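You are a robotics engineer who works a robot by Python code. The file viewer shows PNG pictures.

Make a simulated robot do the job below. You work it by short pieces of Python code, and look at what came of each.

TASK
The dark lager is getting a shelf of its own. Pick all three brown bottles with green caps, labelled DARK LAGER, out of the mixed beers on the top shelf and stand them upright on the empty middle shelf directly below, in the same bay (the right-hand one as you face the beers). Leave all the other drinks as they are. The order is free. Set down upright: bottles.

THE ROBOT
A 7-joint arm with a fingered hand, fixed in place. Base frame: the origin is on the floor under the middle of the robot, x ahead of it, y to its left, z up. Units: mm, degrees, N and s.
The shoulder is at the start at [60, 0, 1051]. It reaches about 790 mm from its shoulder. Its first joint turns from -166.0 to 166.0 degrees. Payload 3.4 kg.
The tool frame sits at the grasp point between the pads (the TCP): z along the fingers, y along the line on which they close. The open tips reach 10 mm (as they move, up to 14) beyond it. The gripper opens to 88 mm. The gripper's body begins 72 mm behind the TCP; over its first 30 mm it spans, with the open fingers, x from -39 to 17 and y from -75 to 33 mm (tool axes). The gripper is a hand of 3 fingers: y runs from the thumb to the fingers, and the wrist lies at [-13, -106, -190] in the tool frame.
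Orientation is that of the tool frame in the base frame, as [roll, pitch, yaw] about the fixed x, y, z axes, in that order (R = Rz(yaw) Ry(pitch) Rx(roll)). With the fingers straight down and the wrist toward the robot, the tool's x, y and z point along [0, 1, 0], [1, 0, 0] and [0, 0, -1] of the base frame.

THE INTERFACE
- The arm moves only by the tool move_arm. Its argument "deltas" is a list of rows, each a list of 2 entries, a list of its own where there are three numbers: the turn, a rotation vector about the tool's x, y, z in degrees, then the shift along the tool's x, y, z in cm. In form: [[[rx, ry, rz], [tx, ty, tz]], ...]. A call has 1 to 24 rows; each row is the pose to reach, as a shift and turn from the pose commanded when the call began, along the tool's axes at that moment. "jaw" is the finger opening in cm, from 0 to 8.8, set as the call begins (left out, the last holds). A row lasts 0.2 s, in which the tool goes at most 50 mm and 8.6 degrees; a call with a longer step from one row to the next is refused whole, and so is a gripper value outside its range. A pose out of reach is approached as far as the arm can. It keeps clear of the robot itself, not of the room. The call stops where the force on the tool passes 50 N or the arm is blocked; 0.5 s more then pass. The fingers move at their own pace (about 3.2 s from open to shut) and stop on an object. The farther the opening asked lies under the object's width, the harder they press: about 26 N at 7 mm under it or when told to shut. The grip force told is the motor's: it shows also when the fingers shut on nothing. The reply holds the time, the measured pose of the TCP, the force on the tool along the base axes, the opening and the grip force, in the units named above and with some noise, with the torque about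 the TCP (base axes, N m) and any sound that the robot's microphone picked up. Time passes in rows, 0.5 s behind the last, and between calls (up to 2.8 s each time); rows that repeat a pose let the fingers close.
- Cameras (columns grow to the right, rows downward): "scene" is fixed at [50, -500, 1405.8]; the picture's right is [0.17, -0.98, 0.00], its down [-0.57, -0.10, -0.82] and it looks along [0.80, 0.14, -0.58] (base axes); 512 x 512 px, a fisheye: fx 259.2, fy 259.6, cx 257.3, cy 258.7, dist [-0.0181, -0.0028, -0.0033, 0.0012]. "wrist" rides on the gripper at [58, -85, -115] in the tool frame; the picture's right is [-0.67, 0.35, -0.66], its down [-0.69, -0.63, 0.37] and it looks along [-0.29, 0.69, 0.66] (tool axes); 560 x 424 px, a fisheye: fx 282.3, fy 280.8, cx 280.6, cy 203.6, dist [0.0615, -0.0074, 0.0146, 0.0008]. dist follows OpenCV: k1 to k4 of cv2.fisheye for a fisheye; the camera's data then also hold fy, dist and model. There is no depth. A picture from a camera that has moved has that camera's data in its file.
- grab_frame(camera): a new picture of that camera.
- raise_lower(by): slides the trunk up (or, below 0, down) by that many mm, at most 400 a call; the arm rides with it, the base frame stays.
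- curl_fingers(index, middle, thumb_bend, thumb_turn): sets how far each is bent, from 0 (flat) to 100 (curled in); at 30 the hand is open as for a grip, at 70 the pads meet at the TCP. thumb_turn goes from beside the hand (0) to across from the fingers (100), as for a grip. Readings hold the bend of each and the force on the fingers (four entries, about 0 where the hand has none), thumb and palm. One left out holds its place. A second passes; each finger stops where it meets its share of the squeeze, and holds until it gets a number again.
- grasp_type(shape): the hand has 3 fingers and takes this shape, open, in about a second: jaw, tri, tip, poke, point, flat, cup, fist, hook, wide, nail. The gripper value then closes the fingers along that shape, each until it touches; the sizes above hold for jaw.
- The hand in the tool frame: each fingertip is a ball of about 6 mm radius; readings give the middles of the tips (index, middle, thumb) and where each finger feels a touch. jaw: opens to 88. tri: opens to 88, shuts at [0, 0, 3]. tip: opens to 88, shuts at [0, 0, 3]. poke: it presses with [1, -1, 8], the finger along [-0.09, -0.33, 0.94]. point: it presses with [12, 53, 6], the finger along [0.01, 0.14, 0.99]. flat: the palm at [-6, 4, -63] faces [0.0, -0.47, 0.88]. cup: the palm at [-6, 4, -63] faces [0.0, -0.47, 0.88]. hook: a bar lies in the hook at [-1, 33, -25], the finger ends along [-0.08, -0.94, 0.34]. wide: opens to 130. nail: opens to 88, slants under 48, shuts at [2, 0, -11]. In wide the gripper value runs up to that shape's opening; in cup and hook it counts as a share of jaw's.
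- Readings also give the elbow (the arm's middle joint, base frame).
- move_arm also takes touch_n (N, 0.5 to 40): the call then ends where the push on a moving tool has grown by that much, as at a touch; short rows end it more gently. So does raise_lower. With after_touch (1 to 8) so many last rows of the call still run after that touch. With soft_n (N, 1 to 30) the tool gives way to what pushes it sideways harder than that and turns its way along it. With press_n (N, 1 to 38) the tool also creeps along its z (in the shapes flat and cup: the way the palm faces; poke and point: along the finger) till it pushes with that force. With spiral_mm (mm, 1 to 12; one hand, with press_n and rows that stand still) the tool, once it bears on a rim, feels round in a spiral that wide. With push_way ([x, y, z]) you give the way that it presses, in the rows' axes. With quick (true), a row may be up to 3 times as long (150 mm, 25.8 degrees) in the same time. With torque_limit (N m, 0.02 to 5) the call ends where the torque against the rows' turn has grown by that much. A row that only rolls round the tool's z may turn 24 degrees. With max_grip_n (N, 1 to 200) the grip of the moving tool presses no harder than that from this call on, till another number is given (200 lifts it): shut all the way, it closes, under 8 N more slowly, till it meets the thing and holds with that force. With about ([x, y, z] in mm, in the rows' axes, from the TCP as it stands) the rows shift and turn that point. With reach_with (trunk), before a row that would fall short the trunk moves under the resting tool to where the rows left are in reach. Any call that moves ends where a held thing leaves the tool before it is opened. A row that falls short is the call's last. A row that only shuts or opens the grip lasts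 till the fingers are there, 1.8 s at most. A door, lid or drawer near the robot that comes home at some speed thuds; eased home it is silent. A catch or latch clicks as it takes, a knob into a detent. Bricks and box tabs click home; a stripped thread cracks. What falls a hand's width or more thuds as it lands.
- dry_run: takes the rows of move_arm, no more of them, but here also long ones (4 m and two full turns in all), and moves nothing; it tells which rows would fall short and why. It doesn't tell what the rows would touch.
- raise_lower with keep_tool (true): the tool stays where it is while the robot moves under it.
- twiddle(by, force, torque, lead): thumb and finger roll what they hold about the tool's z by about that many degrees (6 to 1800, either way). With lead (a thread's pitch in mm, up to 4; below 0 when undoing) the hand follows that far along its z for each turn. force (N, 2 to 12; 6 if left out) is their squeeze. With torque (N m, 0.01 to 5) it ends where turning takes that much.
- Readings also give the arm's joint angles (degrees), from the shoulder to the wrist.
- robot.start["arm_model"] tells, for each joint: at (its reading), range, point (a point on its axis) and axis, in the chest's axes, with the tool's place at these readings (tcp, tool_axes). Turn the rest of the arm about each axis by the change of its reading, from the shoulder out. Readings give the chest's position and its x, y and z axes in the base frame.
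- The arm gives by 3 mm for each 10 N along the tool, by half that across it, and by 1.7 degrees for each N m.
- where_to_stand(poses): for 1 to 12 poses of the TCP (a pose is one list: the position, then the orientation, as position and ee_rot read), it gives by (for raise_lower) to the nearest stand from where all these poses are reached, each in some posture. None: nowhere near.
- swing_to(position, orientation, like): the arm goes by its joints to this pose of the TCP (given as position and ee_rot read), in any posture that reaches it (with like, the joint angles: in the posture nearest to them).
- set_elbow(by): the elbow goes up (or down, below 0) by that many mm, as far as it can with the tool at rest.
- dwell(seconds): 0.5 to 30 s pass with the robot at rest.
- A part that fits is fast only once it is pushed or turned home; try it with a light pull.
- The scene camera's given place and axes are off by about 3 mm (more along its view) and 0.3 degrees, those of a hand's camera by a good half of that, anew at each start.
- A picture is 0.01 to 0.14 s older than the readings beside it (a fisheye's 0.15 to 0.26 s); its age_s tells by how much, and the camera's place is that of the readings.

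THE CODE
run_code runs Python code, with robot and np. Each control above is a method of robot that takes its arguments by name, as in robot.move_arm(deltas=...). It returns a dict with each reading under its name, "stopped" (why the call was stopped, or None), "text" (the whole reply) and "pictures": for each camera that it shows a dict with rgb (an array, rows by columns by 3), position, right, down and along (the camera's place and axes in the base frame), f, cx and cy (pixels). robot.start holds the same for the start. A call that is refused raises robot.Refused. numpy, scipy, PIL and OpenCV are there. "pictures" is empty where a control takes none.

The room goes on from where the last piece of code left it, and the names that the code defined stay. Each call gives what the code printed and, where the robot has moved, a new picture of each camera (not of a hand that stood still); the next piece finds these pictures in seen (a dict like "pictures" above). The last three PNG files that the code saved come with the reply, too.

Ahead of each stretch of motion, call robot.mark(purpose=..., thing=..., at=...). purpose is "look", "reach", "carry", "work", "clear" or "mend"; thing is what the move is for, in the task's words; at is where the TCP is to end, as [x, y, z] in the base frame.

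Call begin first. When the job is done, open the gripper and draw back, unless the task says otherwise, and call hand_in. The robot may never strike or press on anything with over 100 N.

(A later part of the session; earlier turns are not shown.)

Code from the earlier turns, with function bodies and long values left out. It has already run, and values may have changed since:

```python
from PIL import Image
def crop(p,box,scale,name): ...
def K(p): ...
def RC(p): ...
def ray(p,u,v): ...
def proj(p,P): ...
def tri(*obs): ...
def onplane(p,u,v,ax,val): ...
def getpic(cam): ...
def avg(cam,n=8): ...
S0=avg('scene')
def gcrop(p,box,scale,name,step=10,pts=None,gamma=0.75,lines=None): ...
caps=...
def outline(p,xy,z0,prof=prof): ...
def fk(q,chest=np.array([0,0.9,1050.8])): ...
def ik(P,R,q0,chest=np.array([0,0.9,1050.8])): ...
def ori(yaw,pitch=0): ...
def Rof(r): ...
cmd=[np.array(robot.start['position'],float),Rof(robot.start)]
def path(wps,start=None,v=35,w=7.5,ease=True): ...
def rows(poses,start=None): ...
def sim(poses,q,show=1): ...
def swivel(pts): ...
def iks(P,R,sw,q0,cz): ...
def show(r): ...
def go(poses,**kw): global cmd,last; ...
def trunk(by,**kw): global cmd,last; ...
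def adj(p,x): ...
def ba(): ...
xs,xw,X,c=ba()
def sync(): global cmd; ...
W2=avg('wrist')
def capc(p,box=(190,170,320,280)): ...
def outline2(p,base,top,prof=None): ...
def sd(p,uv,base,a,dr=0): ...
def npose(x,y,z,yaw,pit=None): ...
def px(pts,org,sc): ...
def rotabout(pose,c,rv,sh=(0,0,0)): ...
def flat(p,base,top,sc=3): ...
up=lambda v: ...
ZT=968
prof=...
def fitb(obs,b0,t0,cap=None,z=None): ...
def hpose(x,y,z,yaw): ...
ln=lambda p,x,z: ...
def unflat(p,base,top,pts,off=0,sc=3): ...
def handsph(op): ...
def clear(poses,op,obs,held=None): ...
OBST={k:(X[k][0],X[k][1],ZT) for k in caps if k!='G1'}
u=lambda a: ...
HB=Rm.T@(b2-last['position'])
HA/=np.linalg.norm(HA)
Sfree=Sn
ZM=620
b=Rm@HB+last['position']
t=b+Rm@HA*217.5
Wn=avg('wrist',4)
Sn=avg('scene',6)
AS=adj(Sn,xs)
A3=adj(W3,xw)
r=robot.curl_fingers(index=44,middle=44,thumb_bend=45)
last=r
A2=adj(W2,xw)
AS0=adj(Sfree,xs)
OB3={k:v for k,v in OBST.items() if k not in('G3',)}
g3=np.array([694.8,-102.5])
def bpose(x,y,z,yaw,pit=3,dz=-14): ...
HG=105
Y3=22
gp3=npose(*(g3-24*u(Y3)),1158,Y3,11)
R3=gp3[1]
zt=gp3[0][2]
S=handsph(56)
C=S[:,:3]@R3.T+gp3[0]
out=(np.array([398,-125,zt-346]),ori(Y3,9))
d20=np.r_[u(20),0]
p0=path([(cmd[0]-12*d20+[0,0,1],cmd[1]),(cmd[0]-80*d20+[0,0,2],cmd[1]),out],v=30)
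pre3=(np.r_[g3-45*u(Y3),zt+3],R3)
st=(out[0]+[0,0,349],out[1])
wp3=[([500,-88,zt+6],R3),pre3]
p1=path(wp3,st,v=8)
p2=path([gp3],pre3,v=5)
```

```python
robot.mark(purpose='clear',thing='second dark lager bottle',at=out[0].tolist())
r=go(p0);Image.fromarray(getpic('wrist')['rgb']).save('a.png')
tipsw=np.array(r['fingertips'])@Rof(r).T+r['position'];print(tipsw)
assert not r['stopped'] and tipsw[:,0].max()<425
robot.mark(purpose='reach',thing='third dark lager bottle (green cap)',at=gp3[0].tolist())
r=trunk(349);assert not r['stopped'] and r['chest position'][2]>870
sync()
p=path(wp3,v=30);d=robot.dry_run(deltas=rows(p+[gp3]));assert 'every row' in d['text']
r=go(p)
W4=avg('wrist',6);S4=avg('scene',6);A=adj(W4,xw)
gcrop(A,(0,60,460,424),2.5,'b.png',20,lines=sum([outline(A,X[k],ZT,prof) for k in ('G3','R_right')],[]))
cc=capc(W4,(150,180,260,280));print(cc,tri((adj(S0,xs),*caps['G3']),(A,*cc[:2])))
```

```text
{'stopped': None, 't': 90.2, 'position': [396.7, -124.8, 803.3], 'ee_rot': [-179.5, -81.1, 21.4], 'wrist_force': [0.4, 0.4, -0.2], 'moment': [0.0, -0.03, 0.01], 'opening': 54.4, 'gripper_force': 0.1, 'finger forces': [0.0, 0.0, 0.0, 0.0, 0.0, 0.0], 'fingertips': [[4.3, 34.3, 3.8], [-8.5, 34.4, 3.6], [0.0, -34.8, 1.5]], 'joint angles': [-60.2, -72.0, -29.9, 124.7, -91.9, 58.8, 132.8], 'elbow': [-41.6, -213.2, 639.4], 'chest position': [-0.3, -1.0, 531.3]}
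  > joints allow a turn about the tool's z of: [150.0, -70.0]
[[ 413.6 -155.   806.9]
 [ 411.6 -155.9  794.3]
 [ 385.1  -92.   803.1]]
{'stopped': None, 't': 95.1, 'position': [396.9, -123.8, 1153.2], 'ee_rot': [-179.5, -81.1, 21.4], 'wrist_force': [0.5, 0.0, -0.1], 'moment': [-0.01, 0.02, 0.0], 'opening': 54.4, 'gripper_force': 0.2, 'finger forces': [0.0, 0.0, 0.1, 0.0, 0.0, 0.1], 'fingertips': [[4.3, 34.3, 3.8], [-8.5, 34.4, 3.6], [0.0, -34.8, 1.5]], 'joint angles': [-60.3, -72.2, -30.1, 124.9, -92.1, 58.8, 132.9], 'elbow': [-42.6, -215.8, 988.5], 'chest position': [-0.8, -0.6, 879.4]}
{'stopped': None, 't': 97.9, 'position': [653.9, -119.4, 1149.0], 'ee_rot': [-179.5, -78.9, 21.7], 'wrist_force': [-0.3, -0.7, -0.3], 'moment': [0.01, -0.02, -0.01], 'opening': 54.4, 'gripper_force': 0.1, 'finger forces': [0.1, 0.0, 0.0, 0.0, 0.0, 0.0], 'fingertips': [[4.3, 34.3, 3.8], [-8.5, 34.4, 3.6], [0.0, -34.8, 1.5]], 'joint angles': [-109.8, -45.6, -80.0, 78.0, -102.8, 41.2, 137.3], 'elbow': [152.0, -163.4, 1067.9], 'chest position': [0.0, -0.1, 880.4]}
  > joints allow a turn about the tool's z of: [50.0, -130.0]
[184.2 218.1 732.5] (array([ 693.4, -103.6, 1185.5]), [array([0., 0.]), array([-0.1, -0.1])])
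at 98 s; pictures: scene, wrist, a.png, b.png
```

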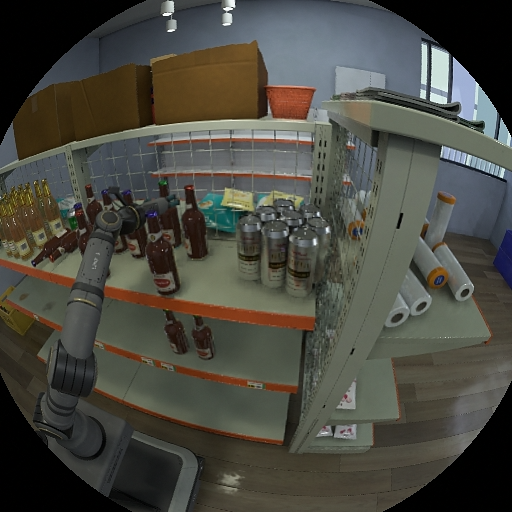

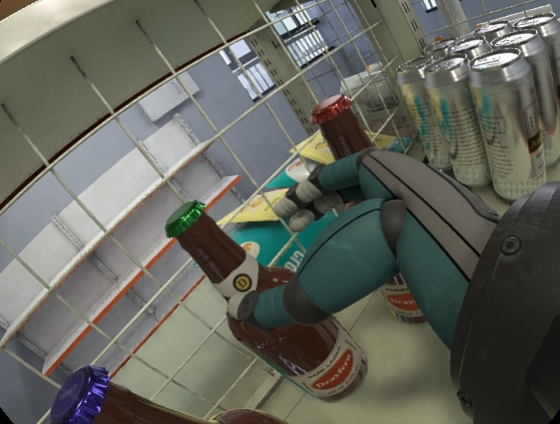

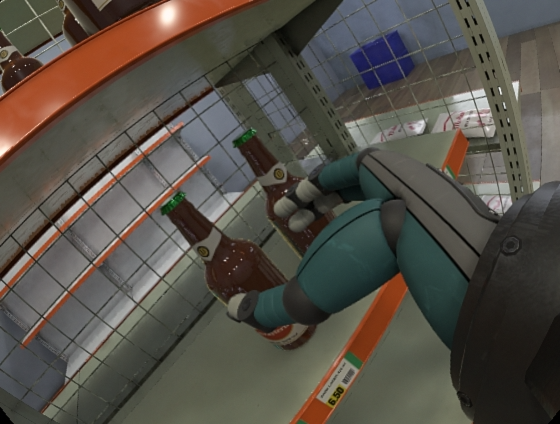

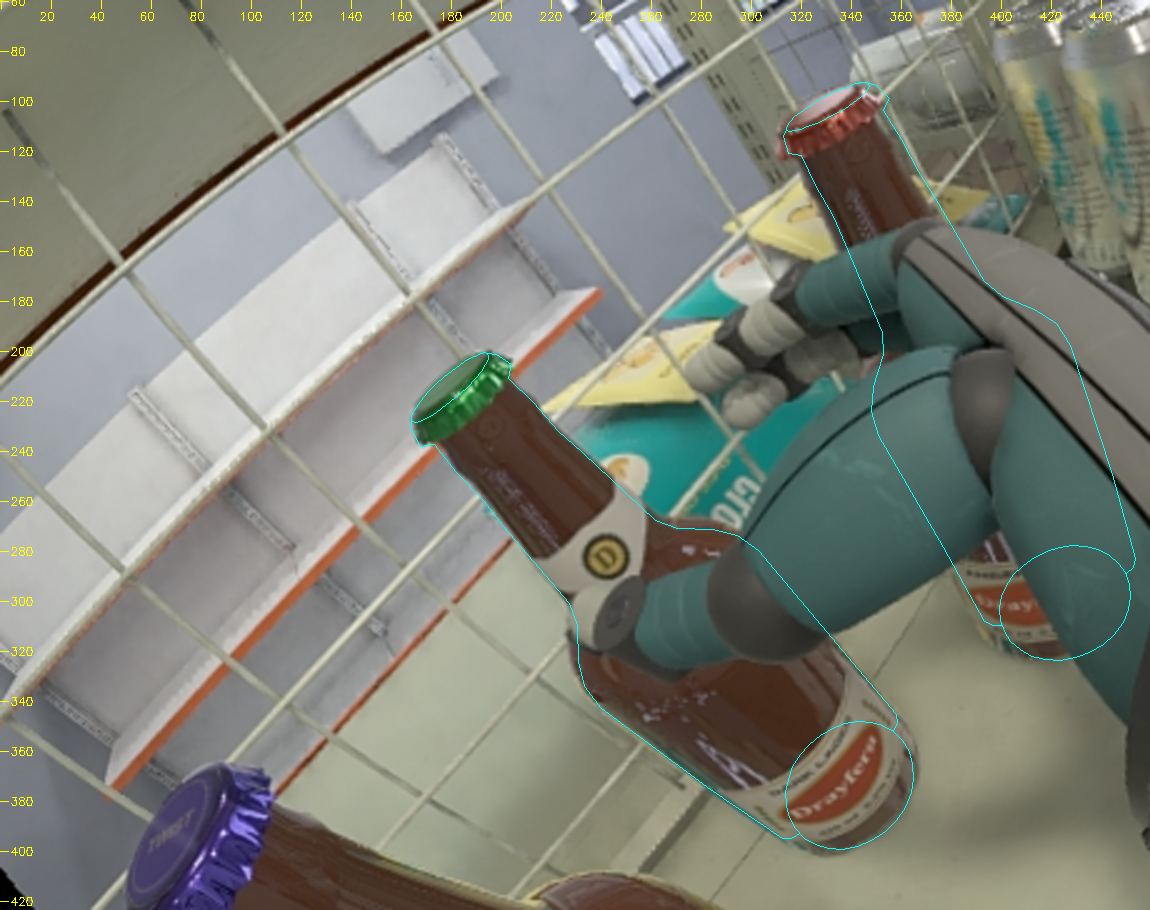

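```python
m=[tri((A,48,166),(A2,65.7,198.5),(A3,249.5,61.5)),tri((A,107,231),(A2,101.5,238),(A3,282.5,106.5)),tri((A,3,104),(A2,35,163),(A3,222.5,27.3))]
print(m)
assert min(v[0][0] for v in m)>744
g3=np.array([693.8,-103.2])
gp3=npose(*(g3-23.5*u(Y3)),1158,Y3,11)
sync()
r=go(path([gp3],v=15));assert not r['stopped'] and max(r['finger forces'])<1.5
r=robot.curl_fingers(index=100,middle=100);show(r);print(r['bend'])
r=robot.dwell(seconds=1.0);last=r;show(r);print(r['bend'])
Wn=avg('wrist',4);Sn=avg('scene',6);AS=adj(Sn,xs);A=adj(Wn,xw);Wg=Wn
b=np.r_[g3,ZT+3.5];t=np.r_[g3-27.5*u(Y3),1187.5]
gcrop(A,(240,110,470,424),3,'b.png',20,lines=outline2(A,b,t))
gcrop(AS,(100,165,220,300),7,'a.png',lines=outline2(AS,b,t))
```

```text
[(array([ 743.2,  -59.7, 1267.9]), [array([-4.6,  0.8]), array([-0.4, -0.1]), array([ 3.2, -0.2])]), (array([ 746.9,  -59.5, 1204.3]), [array([-2.7,  4.4]), array([-0.9, -0.7]), array([ 2.9, -1.6])]), (array([ 754.7,  -60. , 1325.7]), [array([-4.1,  1.6]), array([-0.3,  0.9]), array([ 2.6, -1.9])])]
Traceback (most recent call last):
  File "code52", line 4, in <module>
    assert min(v[0][0] for v in m)>744
           ^^^^^^^^^^^^^^^^^^^^^^^^^^^
AssertionError
at 98 s; pictures: none, as the robot has not moved
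```

```python
g3=np.array([693.8,-103.2])
gp3=npose(*(g3-24*u(Y3)),1158,Y3,11)
sync()
r=go(path([gp3],v=15,ease=False),touch_n=3);assert not r['stopped'] and max(r['finger forces'])<1.5
r=robot.curl_fingers(index=100,middle=100);show(r);print(r['bend'])
r=robot.dwell(seconds=1.0);last=r;show(r);print(r['bend'])
Wn=avg('wrist',4);Sn=avg('scene',6);AS=adj(Sn,xs);A=adj(Wn,xw);Wg=Wn
b=np.r_[g3,ZT+3.5];t=np.r_[g3-27.5*u(Y3),1187.5]
gcrop(A,(240,110,470,424),3,'b.png',20,lines=outline2(A,b,t))
gcrop(AS,(100,165,220,300),7,'a.png',lines=outline2(AS,b,t))
```

```text
{'stopped': None, 't': 102.1, 'position': [715.5, -94.4, 1149.6], 'ee_rot': [-179.5, -78.9, 21.6], 'wrist_force': [-0.9, 0.4, 0.3], 'moment': [0.0, -0.01, 0.0], 'opening': 54.4, 'gripper_force': 0.1, 'finger forces': [0.1, 0.1, 0.1, 0.1, 0.0, 0.0], 'fingertips': [[4.3, 34.3, 3.8], [-8.5, 34.4, 3.6], [0.0, -34.8, 1.5]], 'joint angles': [-132.8, -49.5, -90.8, 57.6, -104.7, 42.7, 130.9], 'elbow': [221.6, -118.8, 1049.0], 'chest position': [0.2, -0.0, 880.4]}
  > joints allow a turn about the tool's z of: [20.0, -50.0]
{'stopped': None, 't': 103.6, 'position': [717.1, -93.6, 1149.6], 'ee_rot': [-179.5, -78.9, 21.6], 'wrist_force': [1.1, 0.2, -0.8], 'moment': [-0.01, -0.01, -0.01], 'opening': 12.9, 'gripper_force': 0.6, 'finger forces': [0.0, 0.8, 0.0, 0.0, 0.0, 0.1], 'fingertips': [[2.5, -14.4, -16.1], [-7.8, -9.6, -18.2], [-0.5, -33.9, 2.1]], 'joint angles': [-133.0, -49.6, -90.8, 57.4, -104.7, 42.7, 130.8], 'elbow': [221.6, -118.8, 1049.0], 'chest position': [0.3, -0.0, 880.4]}
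  > mean force: [0.5, -0.18, 0.2]
  > touch: [-, [-9.1, -8.3, -22.2], -]
[82.0, 82.0, 54.0, 100.0]
{'stopped': None, 't': 104.6, 'position': [717.0, -93.5, 1149.7], 'ee_rot': [-179.5, -78.9, 21.6], 'wrist_force': [0.5, -0.2, -0.5], 'moment': [-0.01, 0.0, -0.07], 'opening': 25.1, 'gripper_force': 0.2, 'finger forces': [0.9, 0.0, 0.0, 0.0, 0.1, 0.0], 'fingertips': [[2.9, -13.7, -31.2], [-5.9, -13.2, -23.6], [-0.5, -33.9, 2.1]], 'joint angles': [-133.0, -49.6, -90.8, 57.4, -104.7, 42.7, 130.8], 'elbow': [221.6, -118.8, 1049.0], 'chest position': [0.3, 0.1, 880.4]}
  > mean force: [0.54, 0.39, -0.16]
  > touch: [[2.2, -7.1, -33.2], -, -]
[90.0, 85.0, 39.0, 100.0]
at 105 s; pictures: scene, wrist, b.png, a.png
```

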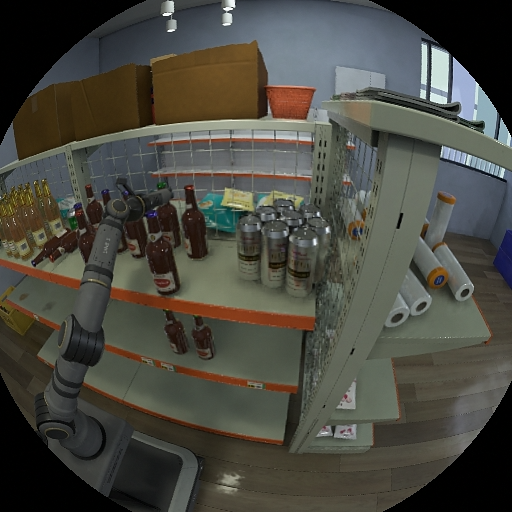

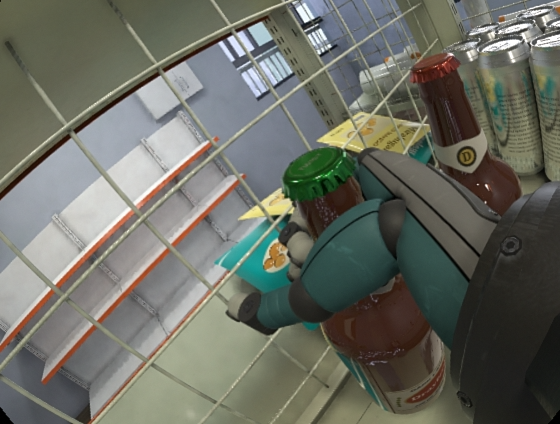

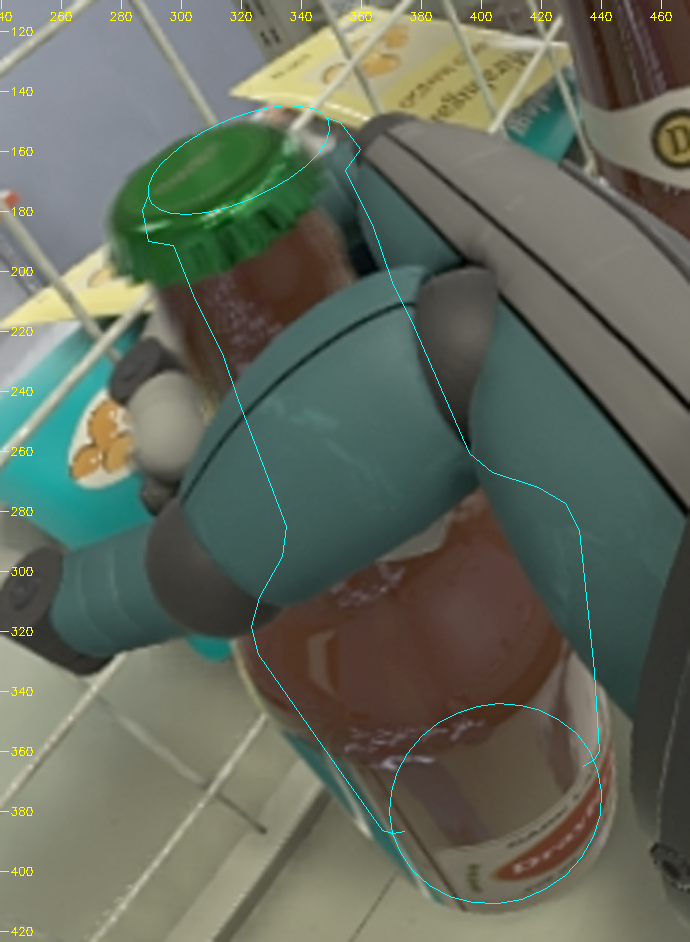

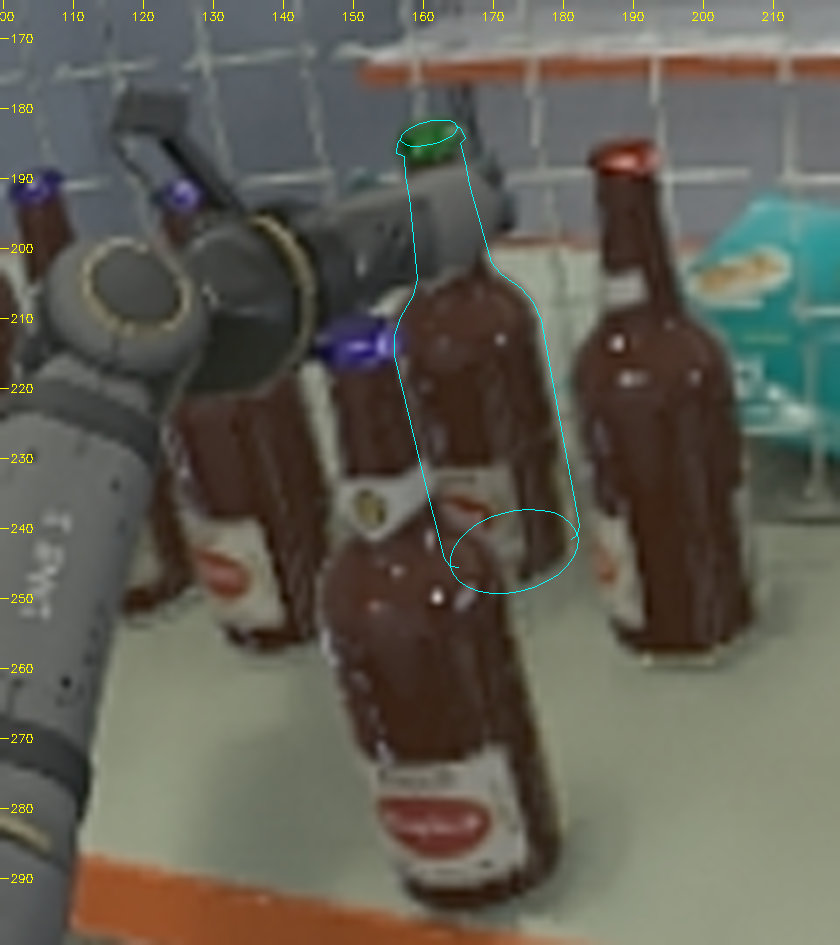

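```python
for i in range(4):
    r=robot.dwell(seconds=0.5);last=r;print(r['t'],r['bend'],r['finger forces'],r['fingertips'])
    if min(r['bend'][:2])>=93 and r['finger forces'][1]>5:break
assert min(r['bend'][:2])>=92
r=robot.curl_fingers(thumb_bend=100,thumb_turn=100);last=r;show(r);print(r['bend'])
Wn=avg('wrist',4);Sn=avg('scene',6);AS=adj(Sn,xs);A=adj(Wn,xw);Wg=Wn
print(capc(Wn,(270,130,370,225)))
gcrop(A,(240,110,470,424),3,'b.png',20,lines=outline2(A,b,t))
gcrop(AS,(100,165,220,300),7,'a.png',lines=outline2(AS,b,t))
```

```text
105.5 [94.0, 85.0, 40.0, 100.0] [10.9, 0.0, 0.1, 0.0, 0.1, 6.9] [[2.3, -12.5, -40.2], [-5.9, -13.2, -23.6], [-0.5, -33.9, 2.1]]
106.0 [94.0, 85.0, 40.0, 100.0] [10.8, 0.1, 0.0, 0.0, 0.0, 7.3] [[3.3, -11.7, -40.0], [-5.9, -13.2, -23.6], [-0.5, -33.9, 2.1]]
106.5 [94.0, 85.0, 40.0, 100.0] [10.9, 0.0, 0.0, 0.0, 0.0, 7.2] [[3.3, -11.7, -40.0], [-5.9, -13.2, -23.6], [-0.5, -33.9, 2.1]]
107.0 [94.0, 85.0, 40.0, 100.0] [11.0, 0.0, 0.0, 0.1, 0.0, 7.1] [[3.3, -11.7, -40.0], [-5.9, -13.2, -23.6], [-0.5, -33.9, 2.1]]
Traceback (most recent call last):
  File "code54", line 5, in <module>
    assert min(r['bend'][:2])>=92
           ^^^^^^^^^^^^^^^^^^^^^^
AssertionError
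at 107 s; pictures: scene, wrist
```

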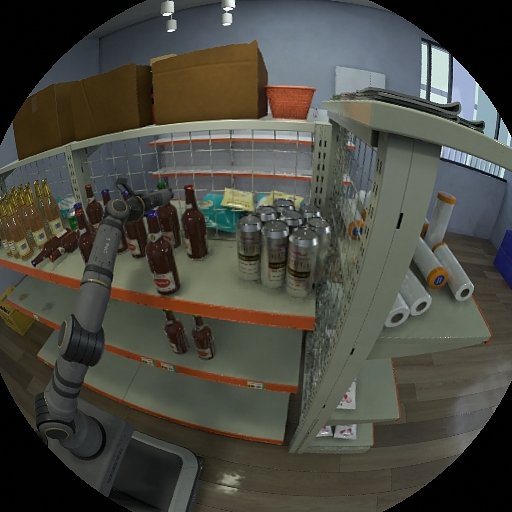

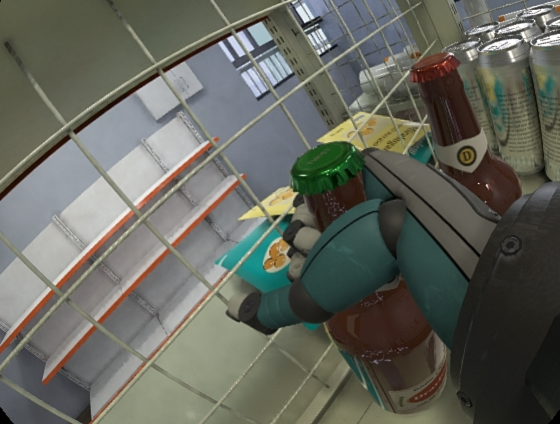

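```python
r=robot.curl_fingers(middle=100);last=r;show(r);print(r['bend'])
Wn=avg('wrist',4);Sn=avg('scene',6);AS=adj(Sn,xs);A=adj(Wn,xw);Wg=Wn
print(capc(Wn,(270,130,380,225)))
gcrop(A,(240,110,470,424),3,'b.png',20,lines=outline2(A,b,t))
```

```text
{'stopped': None, 't': 108.8, 'position': [716.9, -93.4, 1149.3], 'ee_rot': [-178.7, -79.3, 20.8], 'wrist_force': [0.6, -1.3, -0.1], 'moment': [0.08, -0.17, 0.05], 'opening': 34.0, 'gripper_force': 10.6, 'finger forces': [7.1, 6.1, 0.0, 0.0, 0.0, 9.1], 'fingertips': [[4.0, -11.8, -41.2], [-9.7, -13.7, -39.5], [-0.5, -33.9, 2.1]], 'joint angles': [-132.6, -49.5, -90.8, 58.0, -105.1, 42.4, 131.7], 'elbow': [218.4, -122.8, 1048.4], 'chest position': [0.4, -0.1, 880.4]}
  > mean force: [0.37, 0.14, -0.09]
  > touch: [[3.2, -8.4, -43.5], [-11.3, -11.7, -42.1], -]
[95.0, 94.0, 40.0, 100.0]
[ 323.4  172.2 2628. ]
at 109 s; pictures: scene, wrist, b.png
```

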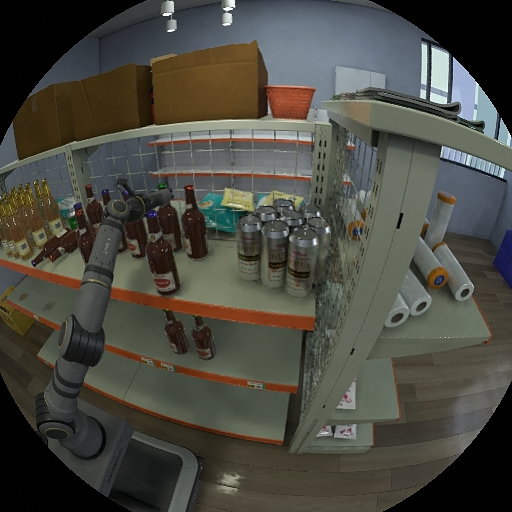

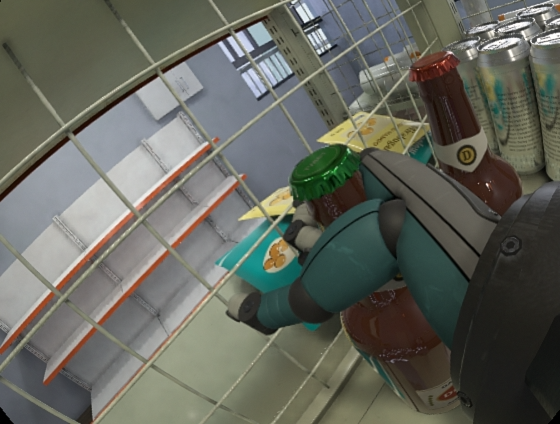

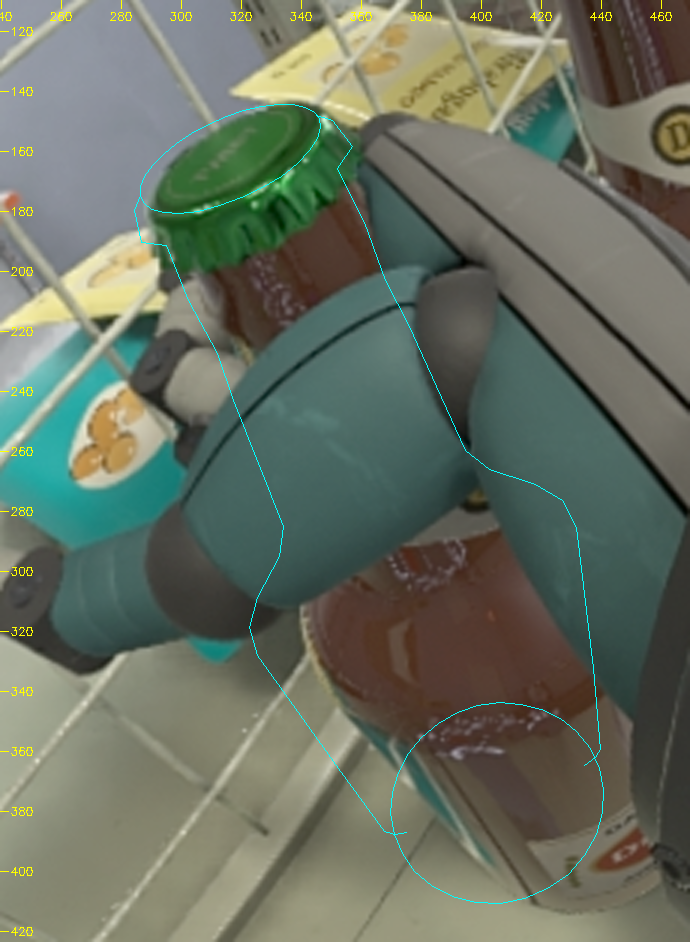

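```python
r=robot.curl_fingers(thumb_bend=100,thumb_turn=100);last=r;show(r);print(r['bend'])
Wg=getpic('wrist')
assert r['gripper_force']>13
robot.mark(purpose='carry',thing='third dark lager bottle to the middle shelf',at=[577,5,807])
r=go(path([(cmd[0]+[-2,0,15],cmd[1])],v=6));print(r['bend'])
Wn=avg('wrist',4);Sn=avg('scene',8);AS=adj(Sn,xs);A=adj(Wn,xw)
print(capc(Wg,(270,130,380,225)),capc(Wn,(270,130,380,225)))
Rm=Rof(last);b=Rm@HB+last['position'];t=b+Rm@HA*217.5;print(b,t)
Image.fromarray(np.hstack([flat(A,b,t),flat(AS,b,t)])).save('b.png')
gcrop(AS,(100,165,220,300),7,'a.png',lines=outline2(AS,b,t)+outline(AS,X['R_right'],ZT,prof))
```

```text
{'stopped': None, 't': 110.0, 'position': [716.3, -93.2, 1148.6], 'ee_rot': [-178.7, -79.3, 20.8], 'wrist_force': [-0.3, 0.8, -0.4], 'moment': [0.05, -0.23, -0.02], 'opening': 19.9, 'gripper_force': 37.3, 'finger forces': [43.7, 8.2, 0.1, 0.1, 0.1, 23.0], 'fingertips': [[5.5, -8.2, -40.9], [-10.0, -12.7, -38.2], [4.3, 12.0, -12.1]], 'joint angles': [-132.5, -49.4, -90.8, 58.3, -105.2, 42.4, 132.0], 'elbow': [218.4, -122.8, 1048.4], 'chest position': [0.5, -0.0, 880.4]}
  > mean force: [0.39, 0.09, -0.03]
  > touch: [[5.0, -9.4, -40.6], [-8.2, 17.7, -49.9], -]
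[94.0, 94.0, 80.0, 98.0]
{'stopped': None, 't': 112.1, 'position': [714.3, -93.7, 1164.6], 'ee_rot': [179.4, -79.1, 22.7], 'wrist_force': [-0.1, -0.4, -6.6], 'moment': [0.15, -0.39, 0.01], 'opening': 19.7, 'gripper_force': 34.6, 'finger forces': [41.1, 6.4, 0.0, 0.0, 0.0, 22.5], 'fingertips': [[6.0, -7.2, -40.9], [-9.7, -14.0, -38.4], [4.1, 12.2, -12.3]], 'joint angles': [-134.3, -49.0, -90.1, 54.4, -102.9, 43.6, 127.5], 'elbow': [221.6, -116.6, 1052.3], 'chest position': [0.8, 0.3, 880.3]}
  > touch: [[4.7, -9.1, -41.6], [-9.1, 17.9, -50.6], -]
  > joints allow a turn about the tool's z of: [20.0, -50.0]
[94.0, 94.0, 79.0, 97.0]
[ 323.7  170.8 2565. ] [ 322.8  171.  2402. ]
[ 643. -120.  985.] [ 667.2 -111.2 1200.9]
at 112 s; pictures: scene, wrist, b.png, a.png
```

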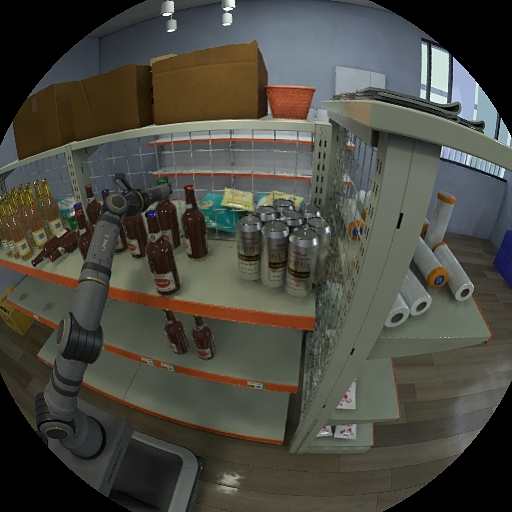

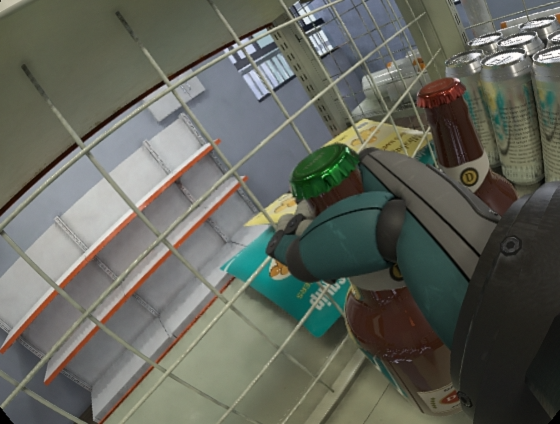

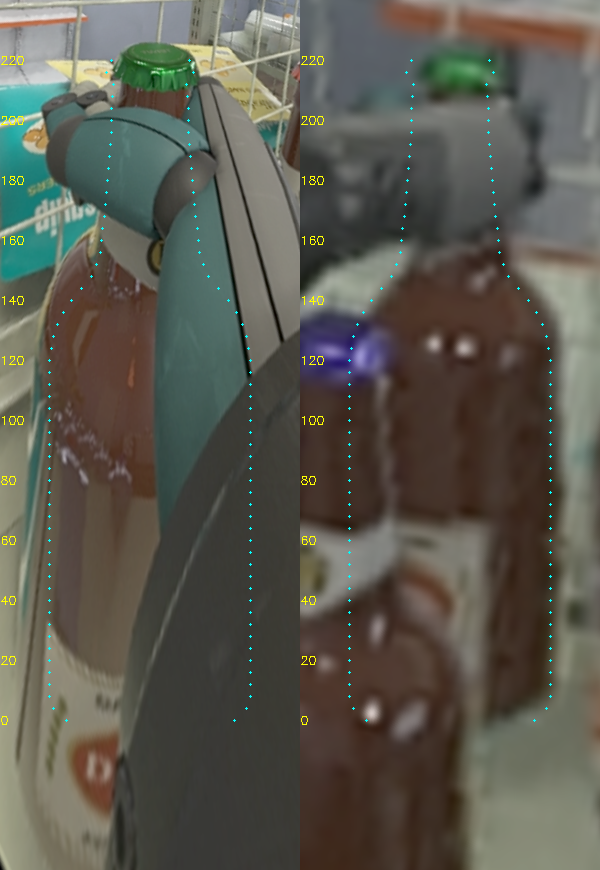

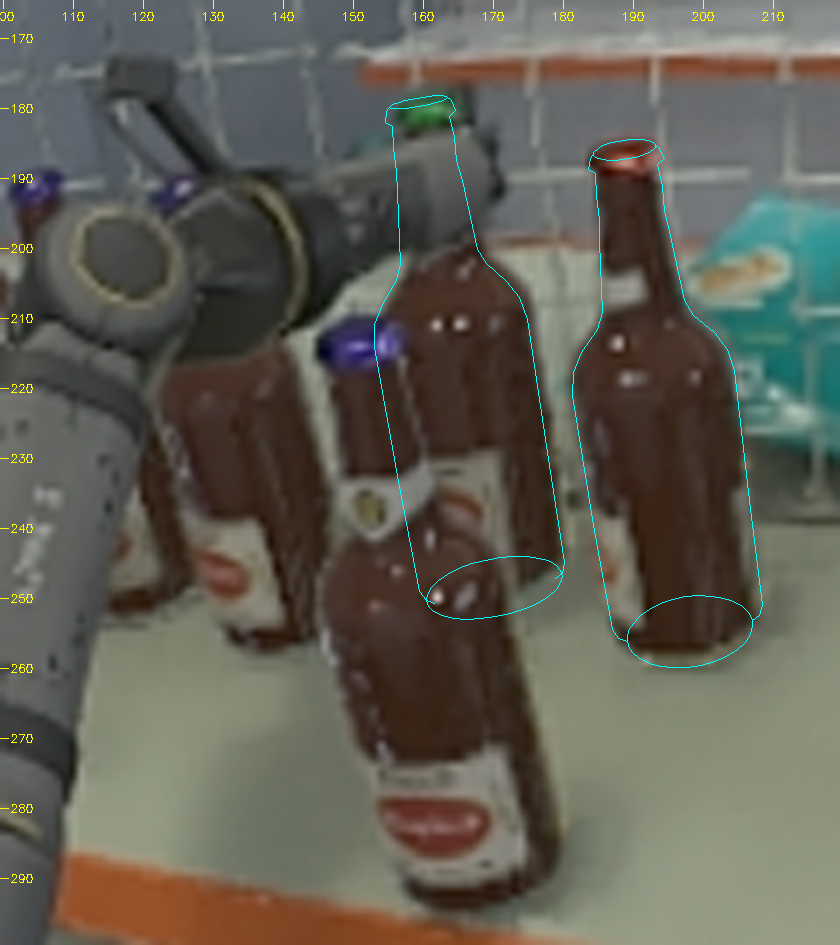

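```python
wp=unflat(A,b,t,[(15,760),(30,480),(44,330),(110,80),(200,80)])
sp=unflat(AS,b,t,[(558,350),(562,520),(562,680),(520,715),(422,72),(503,72)],300)
capw,res=tri((AS,160.4,180.3),(A,323,170));print(capw,res)
b2,t2,f=fitb([(A,wp,1),(AS,sp,2)],b,[10,0],capw);print(b2,t2,f)
Image.fromarray(np.hstack([flat(A,b2,t2),flat(AS,b2,t2)])).save('b.png')
HB=Rm.T@(b2-last['position']);HA=Rm.T@(t2-b2);HA/=np.linalg.norm(HA);print(HB,HA.round(3).tolist())
sync()
wpo=[hpose(610,-108,ZT+22,22),hpose(490,-88,ZT+25,20),hpose(425,-95,ZT+25,18),hpose(368,-125,ZT+25,16)]
print(clear(path(wpo,v=6),20,OB3,HB))
p=path(wpo,v=26,w=5);YP=27
print(len(p),robot.dry_run(deltas=rows(p+[hpose(531,-20,620+348+20,YP),hpose(531,-20,620+348-5,YP)]))['text'])
print(clear([hpose(531,-20,620,YP)],56,OB3,HB))
```

```text
[ 667.3 -114.3 1200.7] [array([-0.,  0.]), array([-0., -0.])]
[ 658.  -115.   983.3] [ 667.4 -114.2 1200.6] [ 0.3 -0.3 -0.6  1.8  0.  -0.1  0.4  0.4 -3.6 -1.   0.3  0.2  0.1 -0.1]
[-189.4   -1.8  -24.8] [0.989, 0.015, -0.148]
{'B_b2': (25.3, 9, 'bottle'), 'R_right': (28.5, 0, 'bottle'), 'B_front': (33.0, 29, 'bottle'), 'P2': (-34.7, 22, 'bottle')}
14 every row is in reach
fingertips at the last pose, as now bent (base frame): [[539.0, -6.0, 1158.0], [536.0, -1.0, 1142.0], [574.0, -12.0, 1152.0]]
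{'B_b2': (24.5, 0, 'bottle'), 'R_front': (23.0, 0, 'bottle'), 'P2': (38.0, 0, 'bottle')}
at 112 s; pictures: scene, wrist, b.png
```

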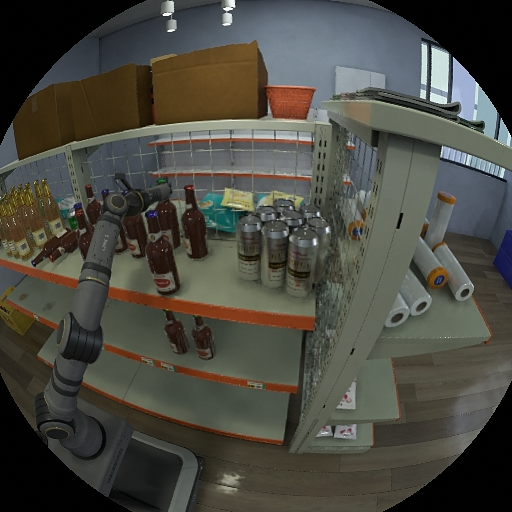

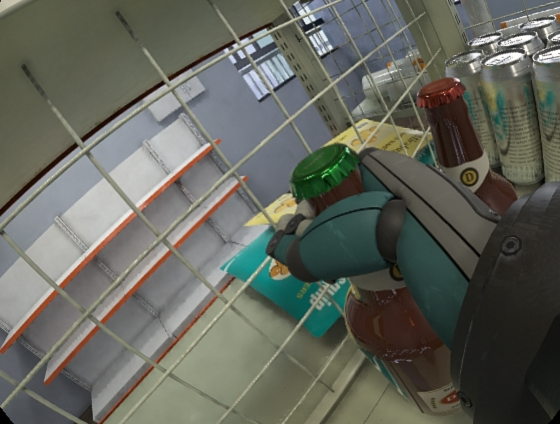

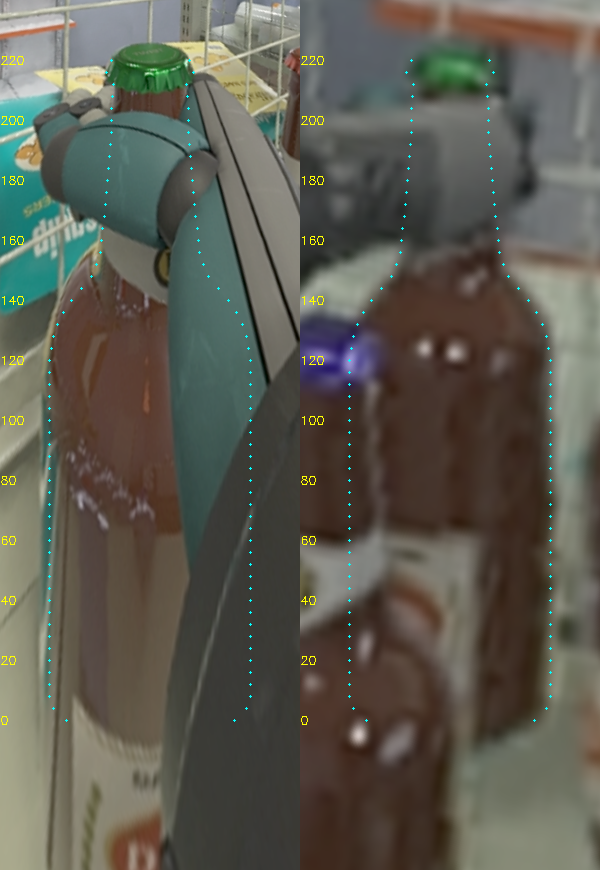

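```python
robot.mark(purpose='carry',thing='third dark lager bottle to the middle shelf',at=hpose(531,-20,620,YP)[0].tolist())
r=go(p)
tipsw=np.array(r['fingertips'])@Rof(r).T+r['position'];cc=capc(getpic('wrist'),(270,130,380,225));print(tipsw,cc)
assert not r['stopped'] and tipsw[:,0].max()<425 and r['wrist_force'][2]<-5 and r['gripper_force']>14
if r['elbow'][1]>-182 and r['elbow'][0]<0:
    r=robot.set_elbow(by=-35);last=r;show(r)
sync()
r=trunk(-347);sync()
Wn=avg('wrist',4);Sn=avg('scene',10);AS=adj(Sn,xs);A=adj(Wn,xw);Sfree=Sn
Rm=Rof(last);b=Rm@HB+last['position'];t=b+Rm@HA*217.5;print(b,t,capc(Wn,(270,140,380,225)))
Image.fromarray(np.hstack([flat(A,b,t),flat(AS,b,t)])).save('b.png')
gcrop(AS,(60,170,220,305),6,'c.png',lines=sum([outline(AS,X[k],ZT,prof) for k in caps if k[0]!='G'],[]))
```

```text
{'stopped': None, 't': 116.1, 'position': [420.0, -108.1, 1176.6], 'ee_rot': [175.2, -81.0, 20.6], 'wrist_force': [1.0, -0.1, -7.5], 'moment': [0.11, -0.38, -0.02], 'opening': 19.6, 'gripper_force': 35.7, 'finger forces': [40.9, 6.3, 0.1, 0.1, 0.0, 24.2], 'fingertips': [[6.0, -7.2, -40.9], [-10.2, -14.3, -39.8], [4.1, 12.2, -12.3]], 'joint angles': [-63.8, -61.3, -29.6, 119.3, -96.6, 63.8, 141.4], 'elbow': [-19.9, -201.1, 1031.7], 'chest position': [-1.0, 0.8, 880.5]}
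  > touch: [[4.7, -8.4, -41.2], [-10.3, -11.4, -42.2], -]
  > joints allow a turn about the tool's z of: [140.0, -320.0]
[[ 380.  -111.8 1188.8]
 [ 376.8 -105.6 1172.5]
 [ 412.2 -122.9 1182.7]] [ 323.   171.2 2309. ]
{'stopped': None, 't': 120.9, 'position': [419.5, -108.4, 831.5], 'ee_rot': [174.7, -81.3, 21.3], 'wrist_force': [-0.7, -0.4, -8.1], 'moment': [0.11, -0.38, 0.01], 'opening': 19.6, 'gripper_force': 35.5, 'finger forces': [40.8, 6.2, 0.0, 0.1, 0.0, 24.2], 'fingertips': [[6.0, -7.2, -40.9], [-10.2, -14.3, -39.8], [4.1, 12.2, -12.3]], 'joint angles': [-64.5, -61.6, -29.5, 119.2, -96.9, 64.4, 141.2], 'elbow': [-18.7, -200.7, 683.6], 'chest position': [-0.1, 0.2, 533.1]}
  > touch: [[5.3, -8.8, -40.8], [-9.9, -10.4, -41.5], -]
[ 368.8 -123.8  648. ] [ 369.3 -123.9  865.5] [ 322.8  171.1 2323.5]
at 121 s; pictures: scene, wrist, b.png, c.png
```

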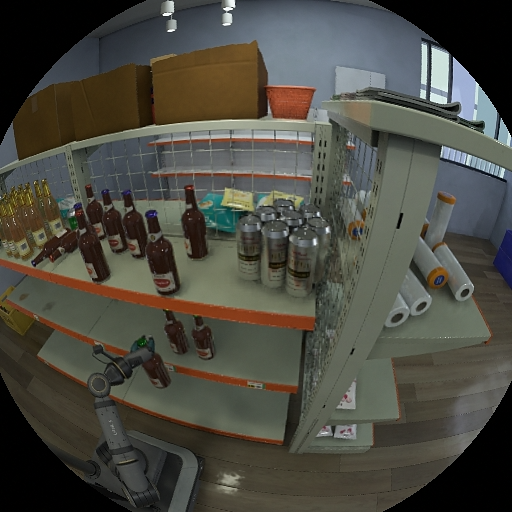

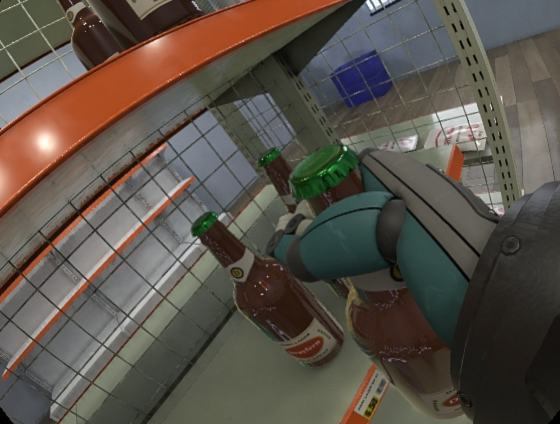

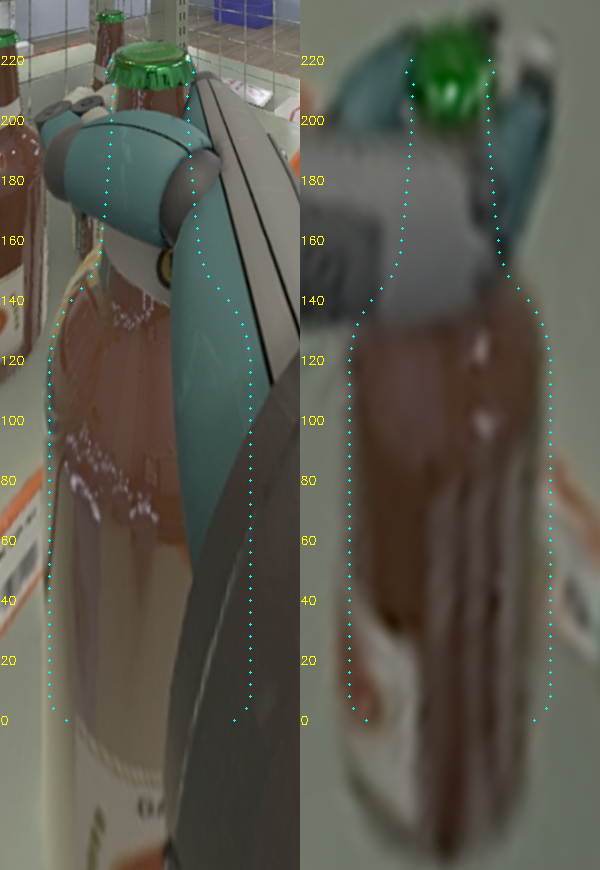

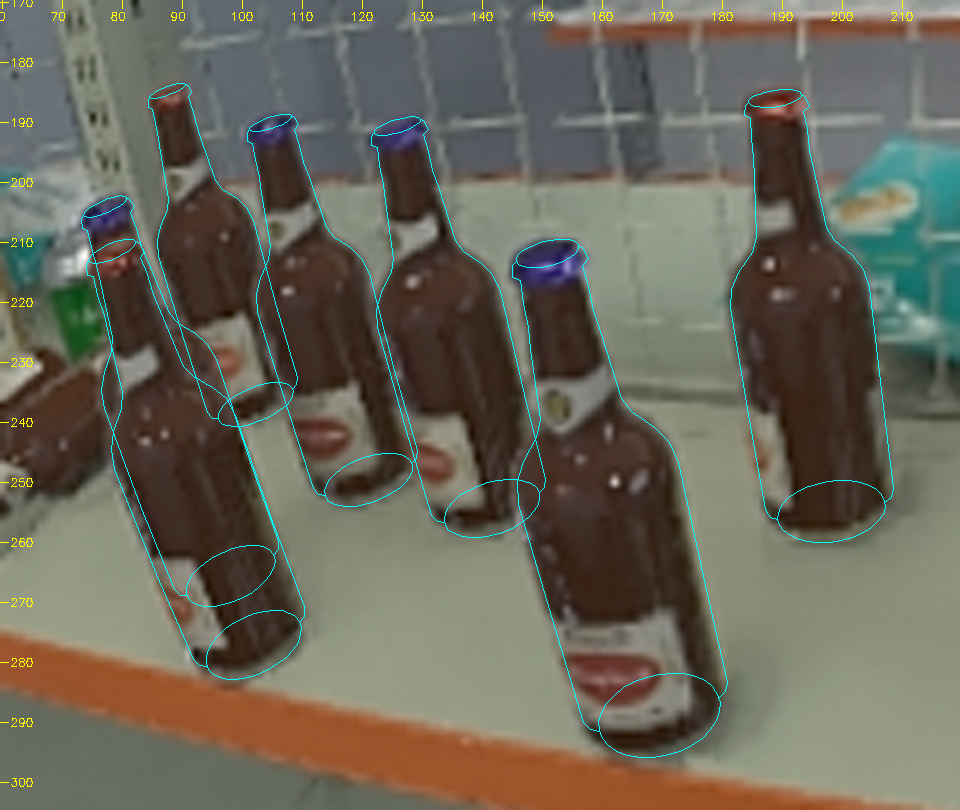

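```python
p=path([hpose(440,-58,640,22),hpose(531,-20,ZM+9,YP)],v=28,w=4)
print(clear(p,20,{k:OB3[k] for k in('P1','P2')},HB))
S=handsph(20);print(max(((S[:,:3]@R.T+P)[:,2]+S[:,3]).max() for P,R in p[3:]))
d=robot.dry_run(deltas=rows(p+[hpose(531,-20,ZM-7,YP)]));print(d['text']);assert 'every row' in d['text']
r=go(p);assert not r['stopped']
r=go(path([hpose(531,-20,ZM-7,YP)],v=3,ease=False),touch_n=6)
Wn=avg('wrist',4);Sn=avg('scene',8);AS=adj(Sn,xs);A=adj(Wn,xw)
Rm=Rof(last);b=Rm@HB+last['position'];t=b+Rm@HA*217.5;print(b,t)
gcrop(AS,(100,280,230,380),8,'a.png',lines=outline2(AS,b,t))
```

```text
{'P2': (33.4, 6, 'bottle')}
922.9114320147964
every row is in reach
fingertips at the last pose, as now bent (base frame): [[539.0, -7.0, 807.0], [534.0, -1.0, 791.0], [573.0, -12.0, 801.0]]
{'stopped': None, 't': 123.4, 'position': [577.5, 6.0, 809.4], 'ee_rot': [176.2, -81.5, 30.6], 'wrist_force': [0.0, -0.9, -6.8], 'moment': [0.19, -0.34, -0.01], 'opening': 19.6, 'gripper_force': 34.7, 'finger forces': [40.1, 5.9, 0.0, 0.0, 0.1, 23.3], 'fingertips': [[6.0, -7.2, -40.9], [-10.2, -14.3, -39.8], [4.1, 12.2, -12.3]], 'joint angles': [-91.4, -34.4, -60.5, 100.6, -103.0, 44.4, 157.5], 'elbow': [94.6, -132.3, 757.2], 'chest position': [0.1, 0.4, 533.1]}
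  > touch: [[4.4, -7.9, -39.8], [-10.0, -11.0, -42.5], -]
  > joints allow a turn about the tool's z of: [110.0, -50.0]
{'stopped': "stopped in row 5: the force on the tool changed by as much as was asked; the commanded pose now lies on the row's line, as far along as the tool got", 't': 124.9, 'position': [577.7, 4.8, 804.7], 'ee_rot': [174.6, -81.1, 32.1], 'wrist_force': [0.0, 0.2, -5.8], 'moment': [0.16, -0.24, 0.04], 'opening': 19.6, 'gripper_force': 35.1, 'finger forces': [40.1, 6.5, 0.0, 0.1, 0.0, 23.4], 'fingertips': [[6.0, -7.2, -40.9], [-10.2, -14.3, -39.8], [4.1, 12.2, -12.3]], 'joint angles': [-90.9, -34.2, -60.7, 101.5, -103.6, 44.0, 158.4], 'elbow': [90.7, -132.6, 757.2], 'chest position': [0.1, 0.4, 533.0]}
  > touch: [[5.1, -8.2, -40.8], [-10.0, -10.3, -42.6], -]
  > joints allow a turn about the tool's z of: [110.0, -40.0]
  > stopped in row 5: the force on the tool changed by as much as was asked; the commanded pose now lies on the row's line, as far along as the tool got
[530.2 -20.2 621.4] [531.3 -19.7 838.9]
at 125 s; pictures: scene, wrist, a.png
```

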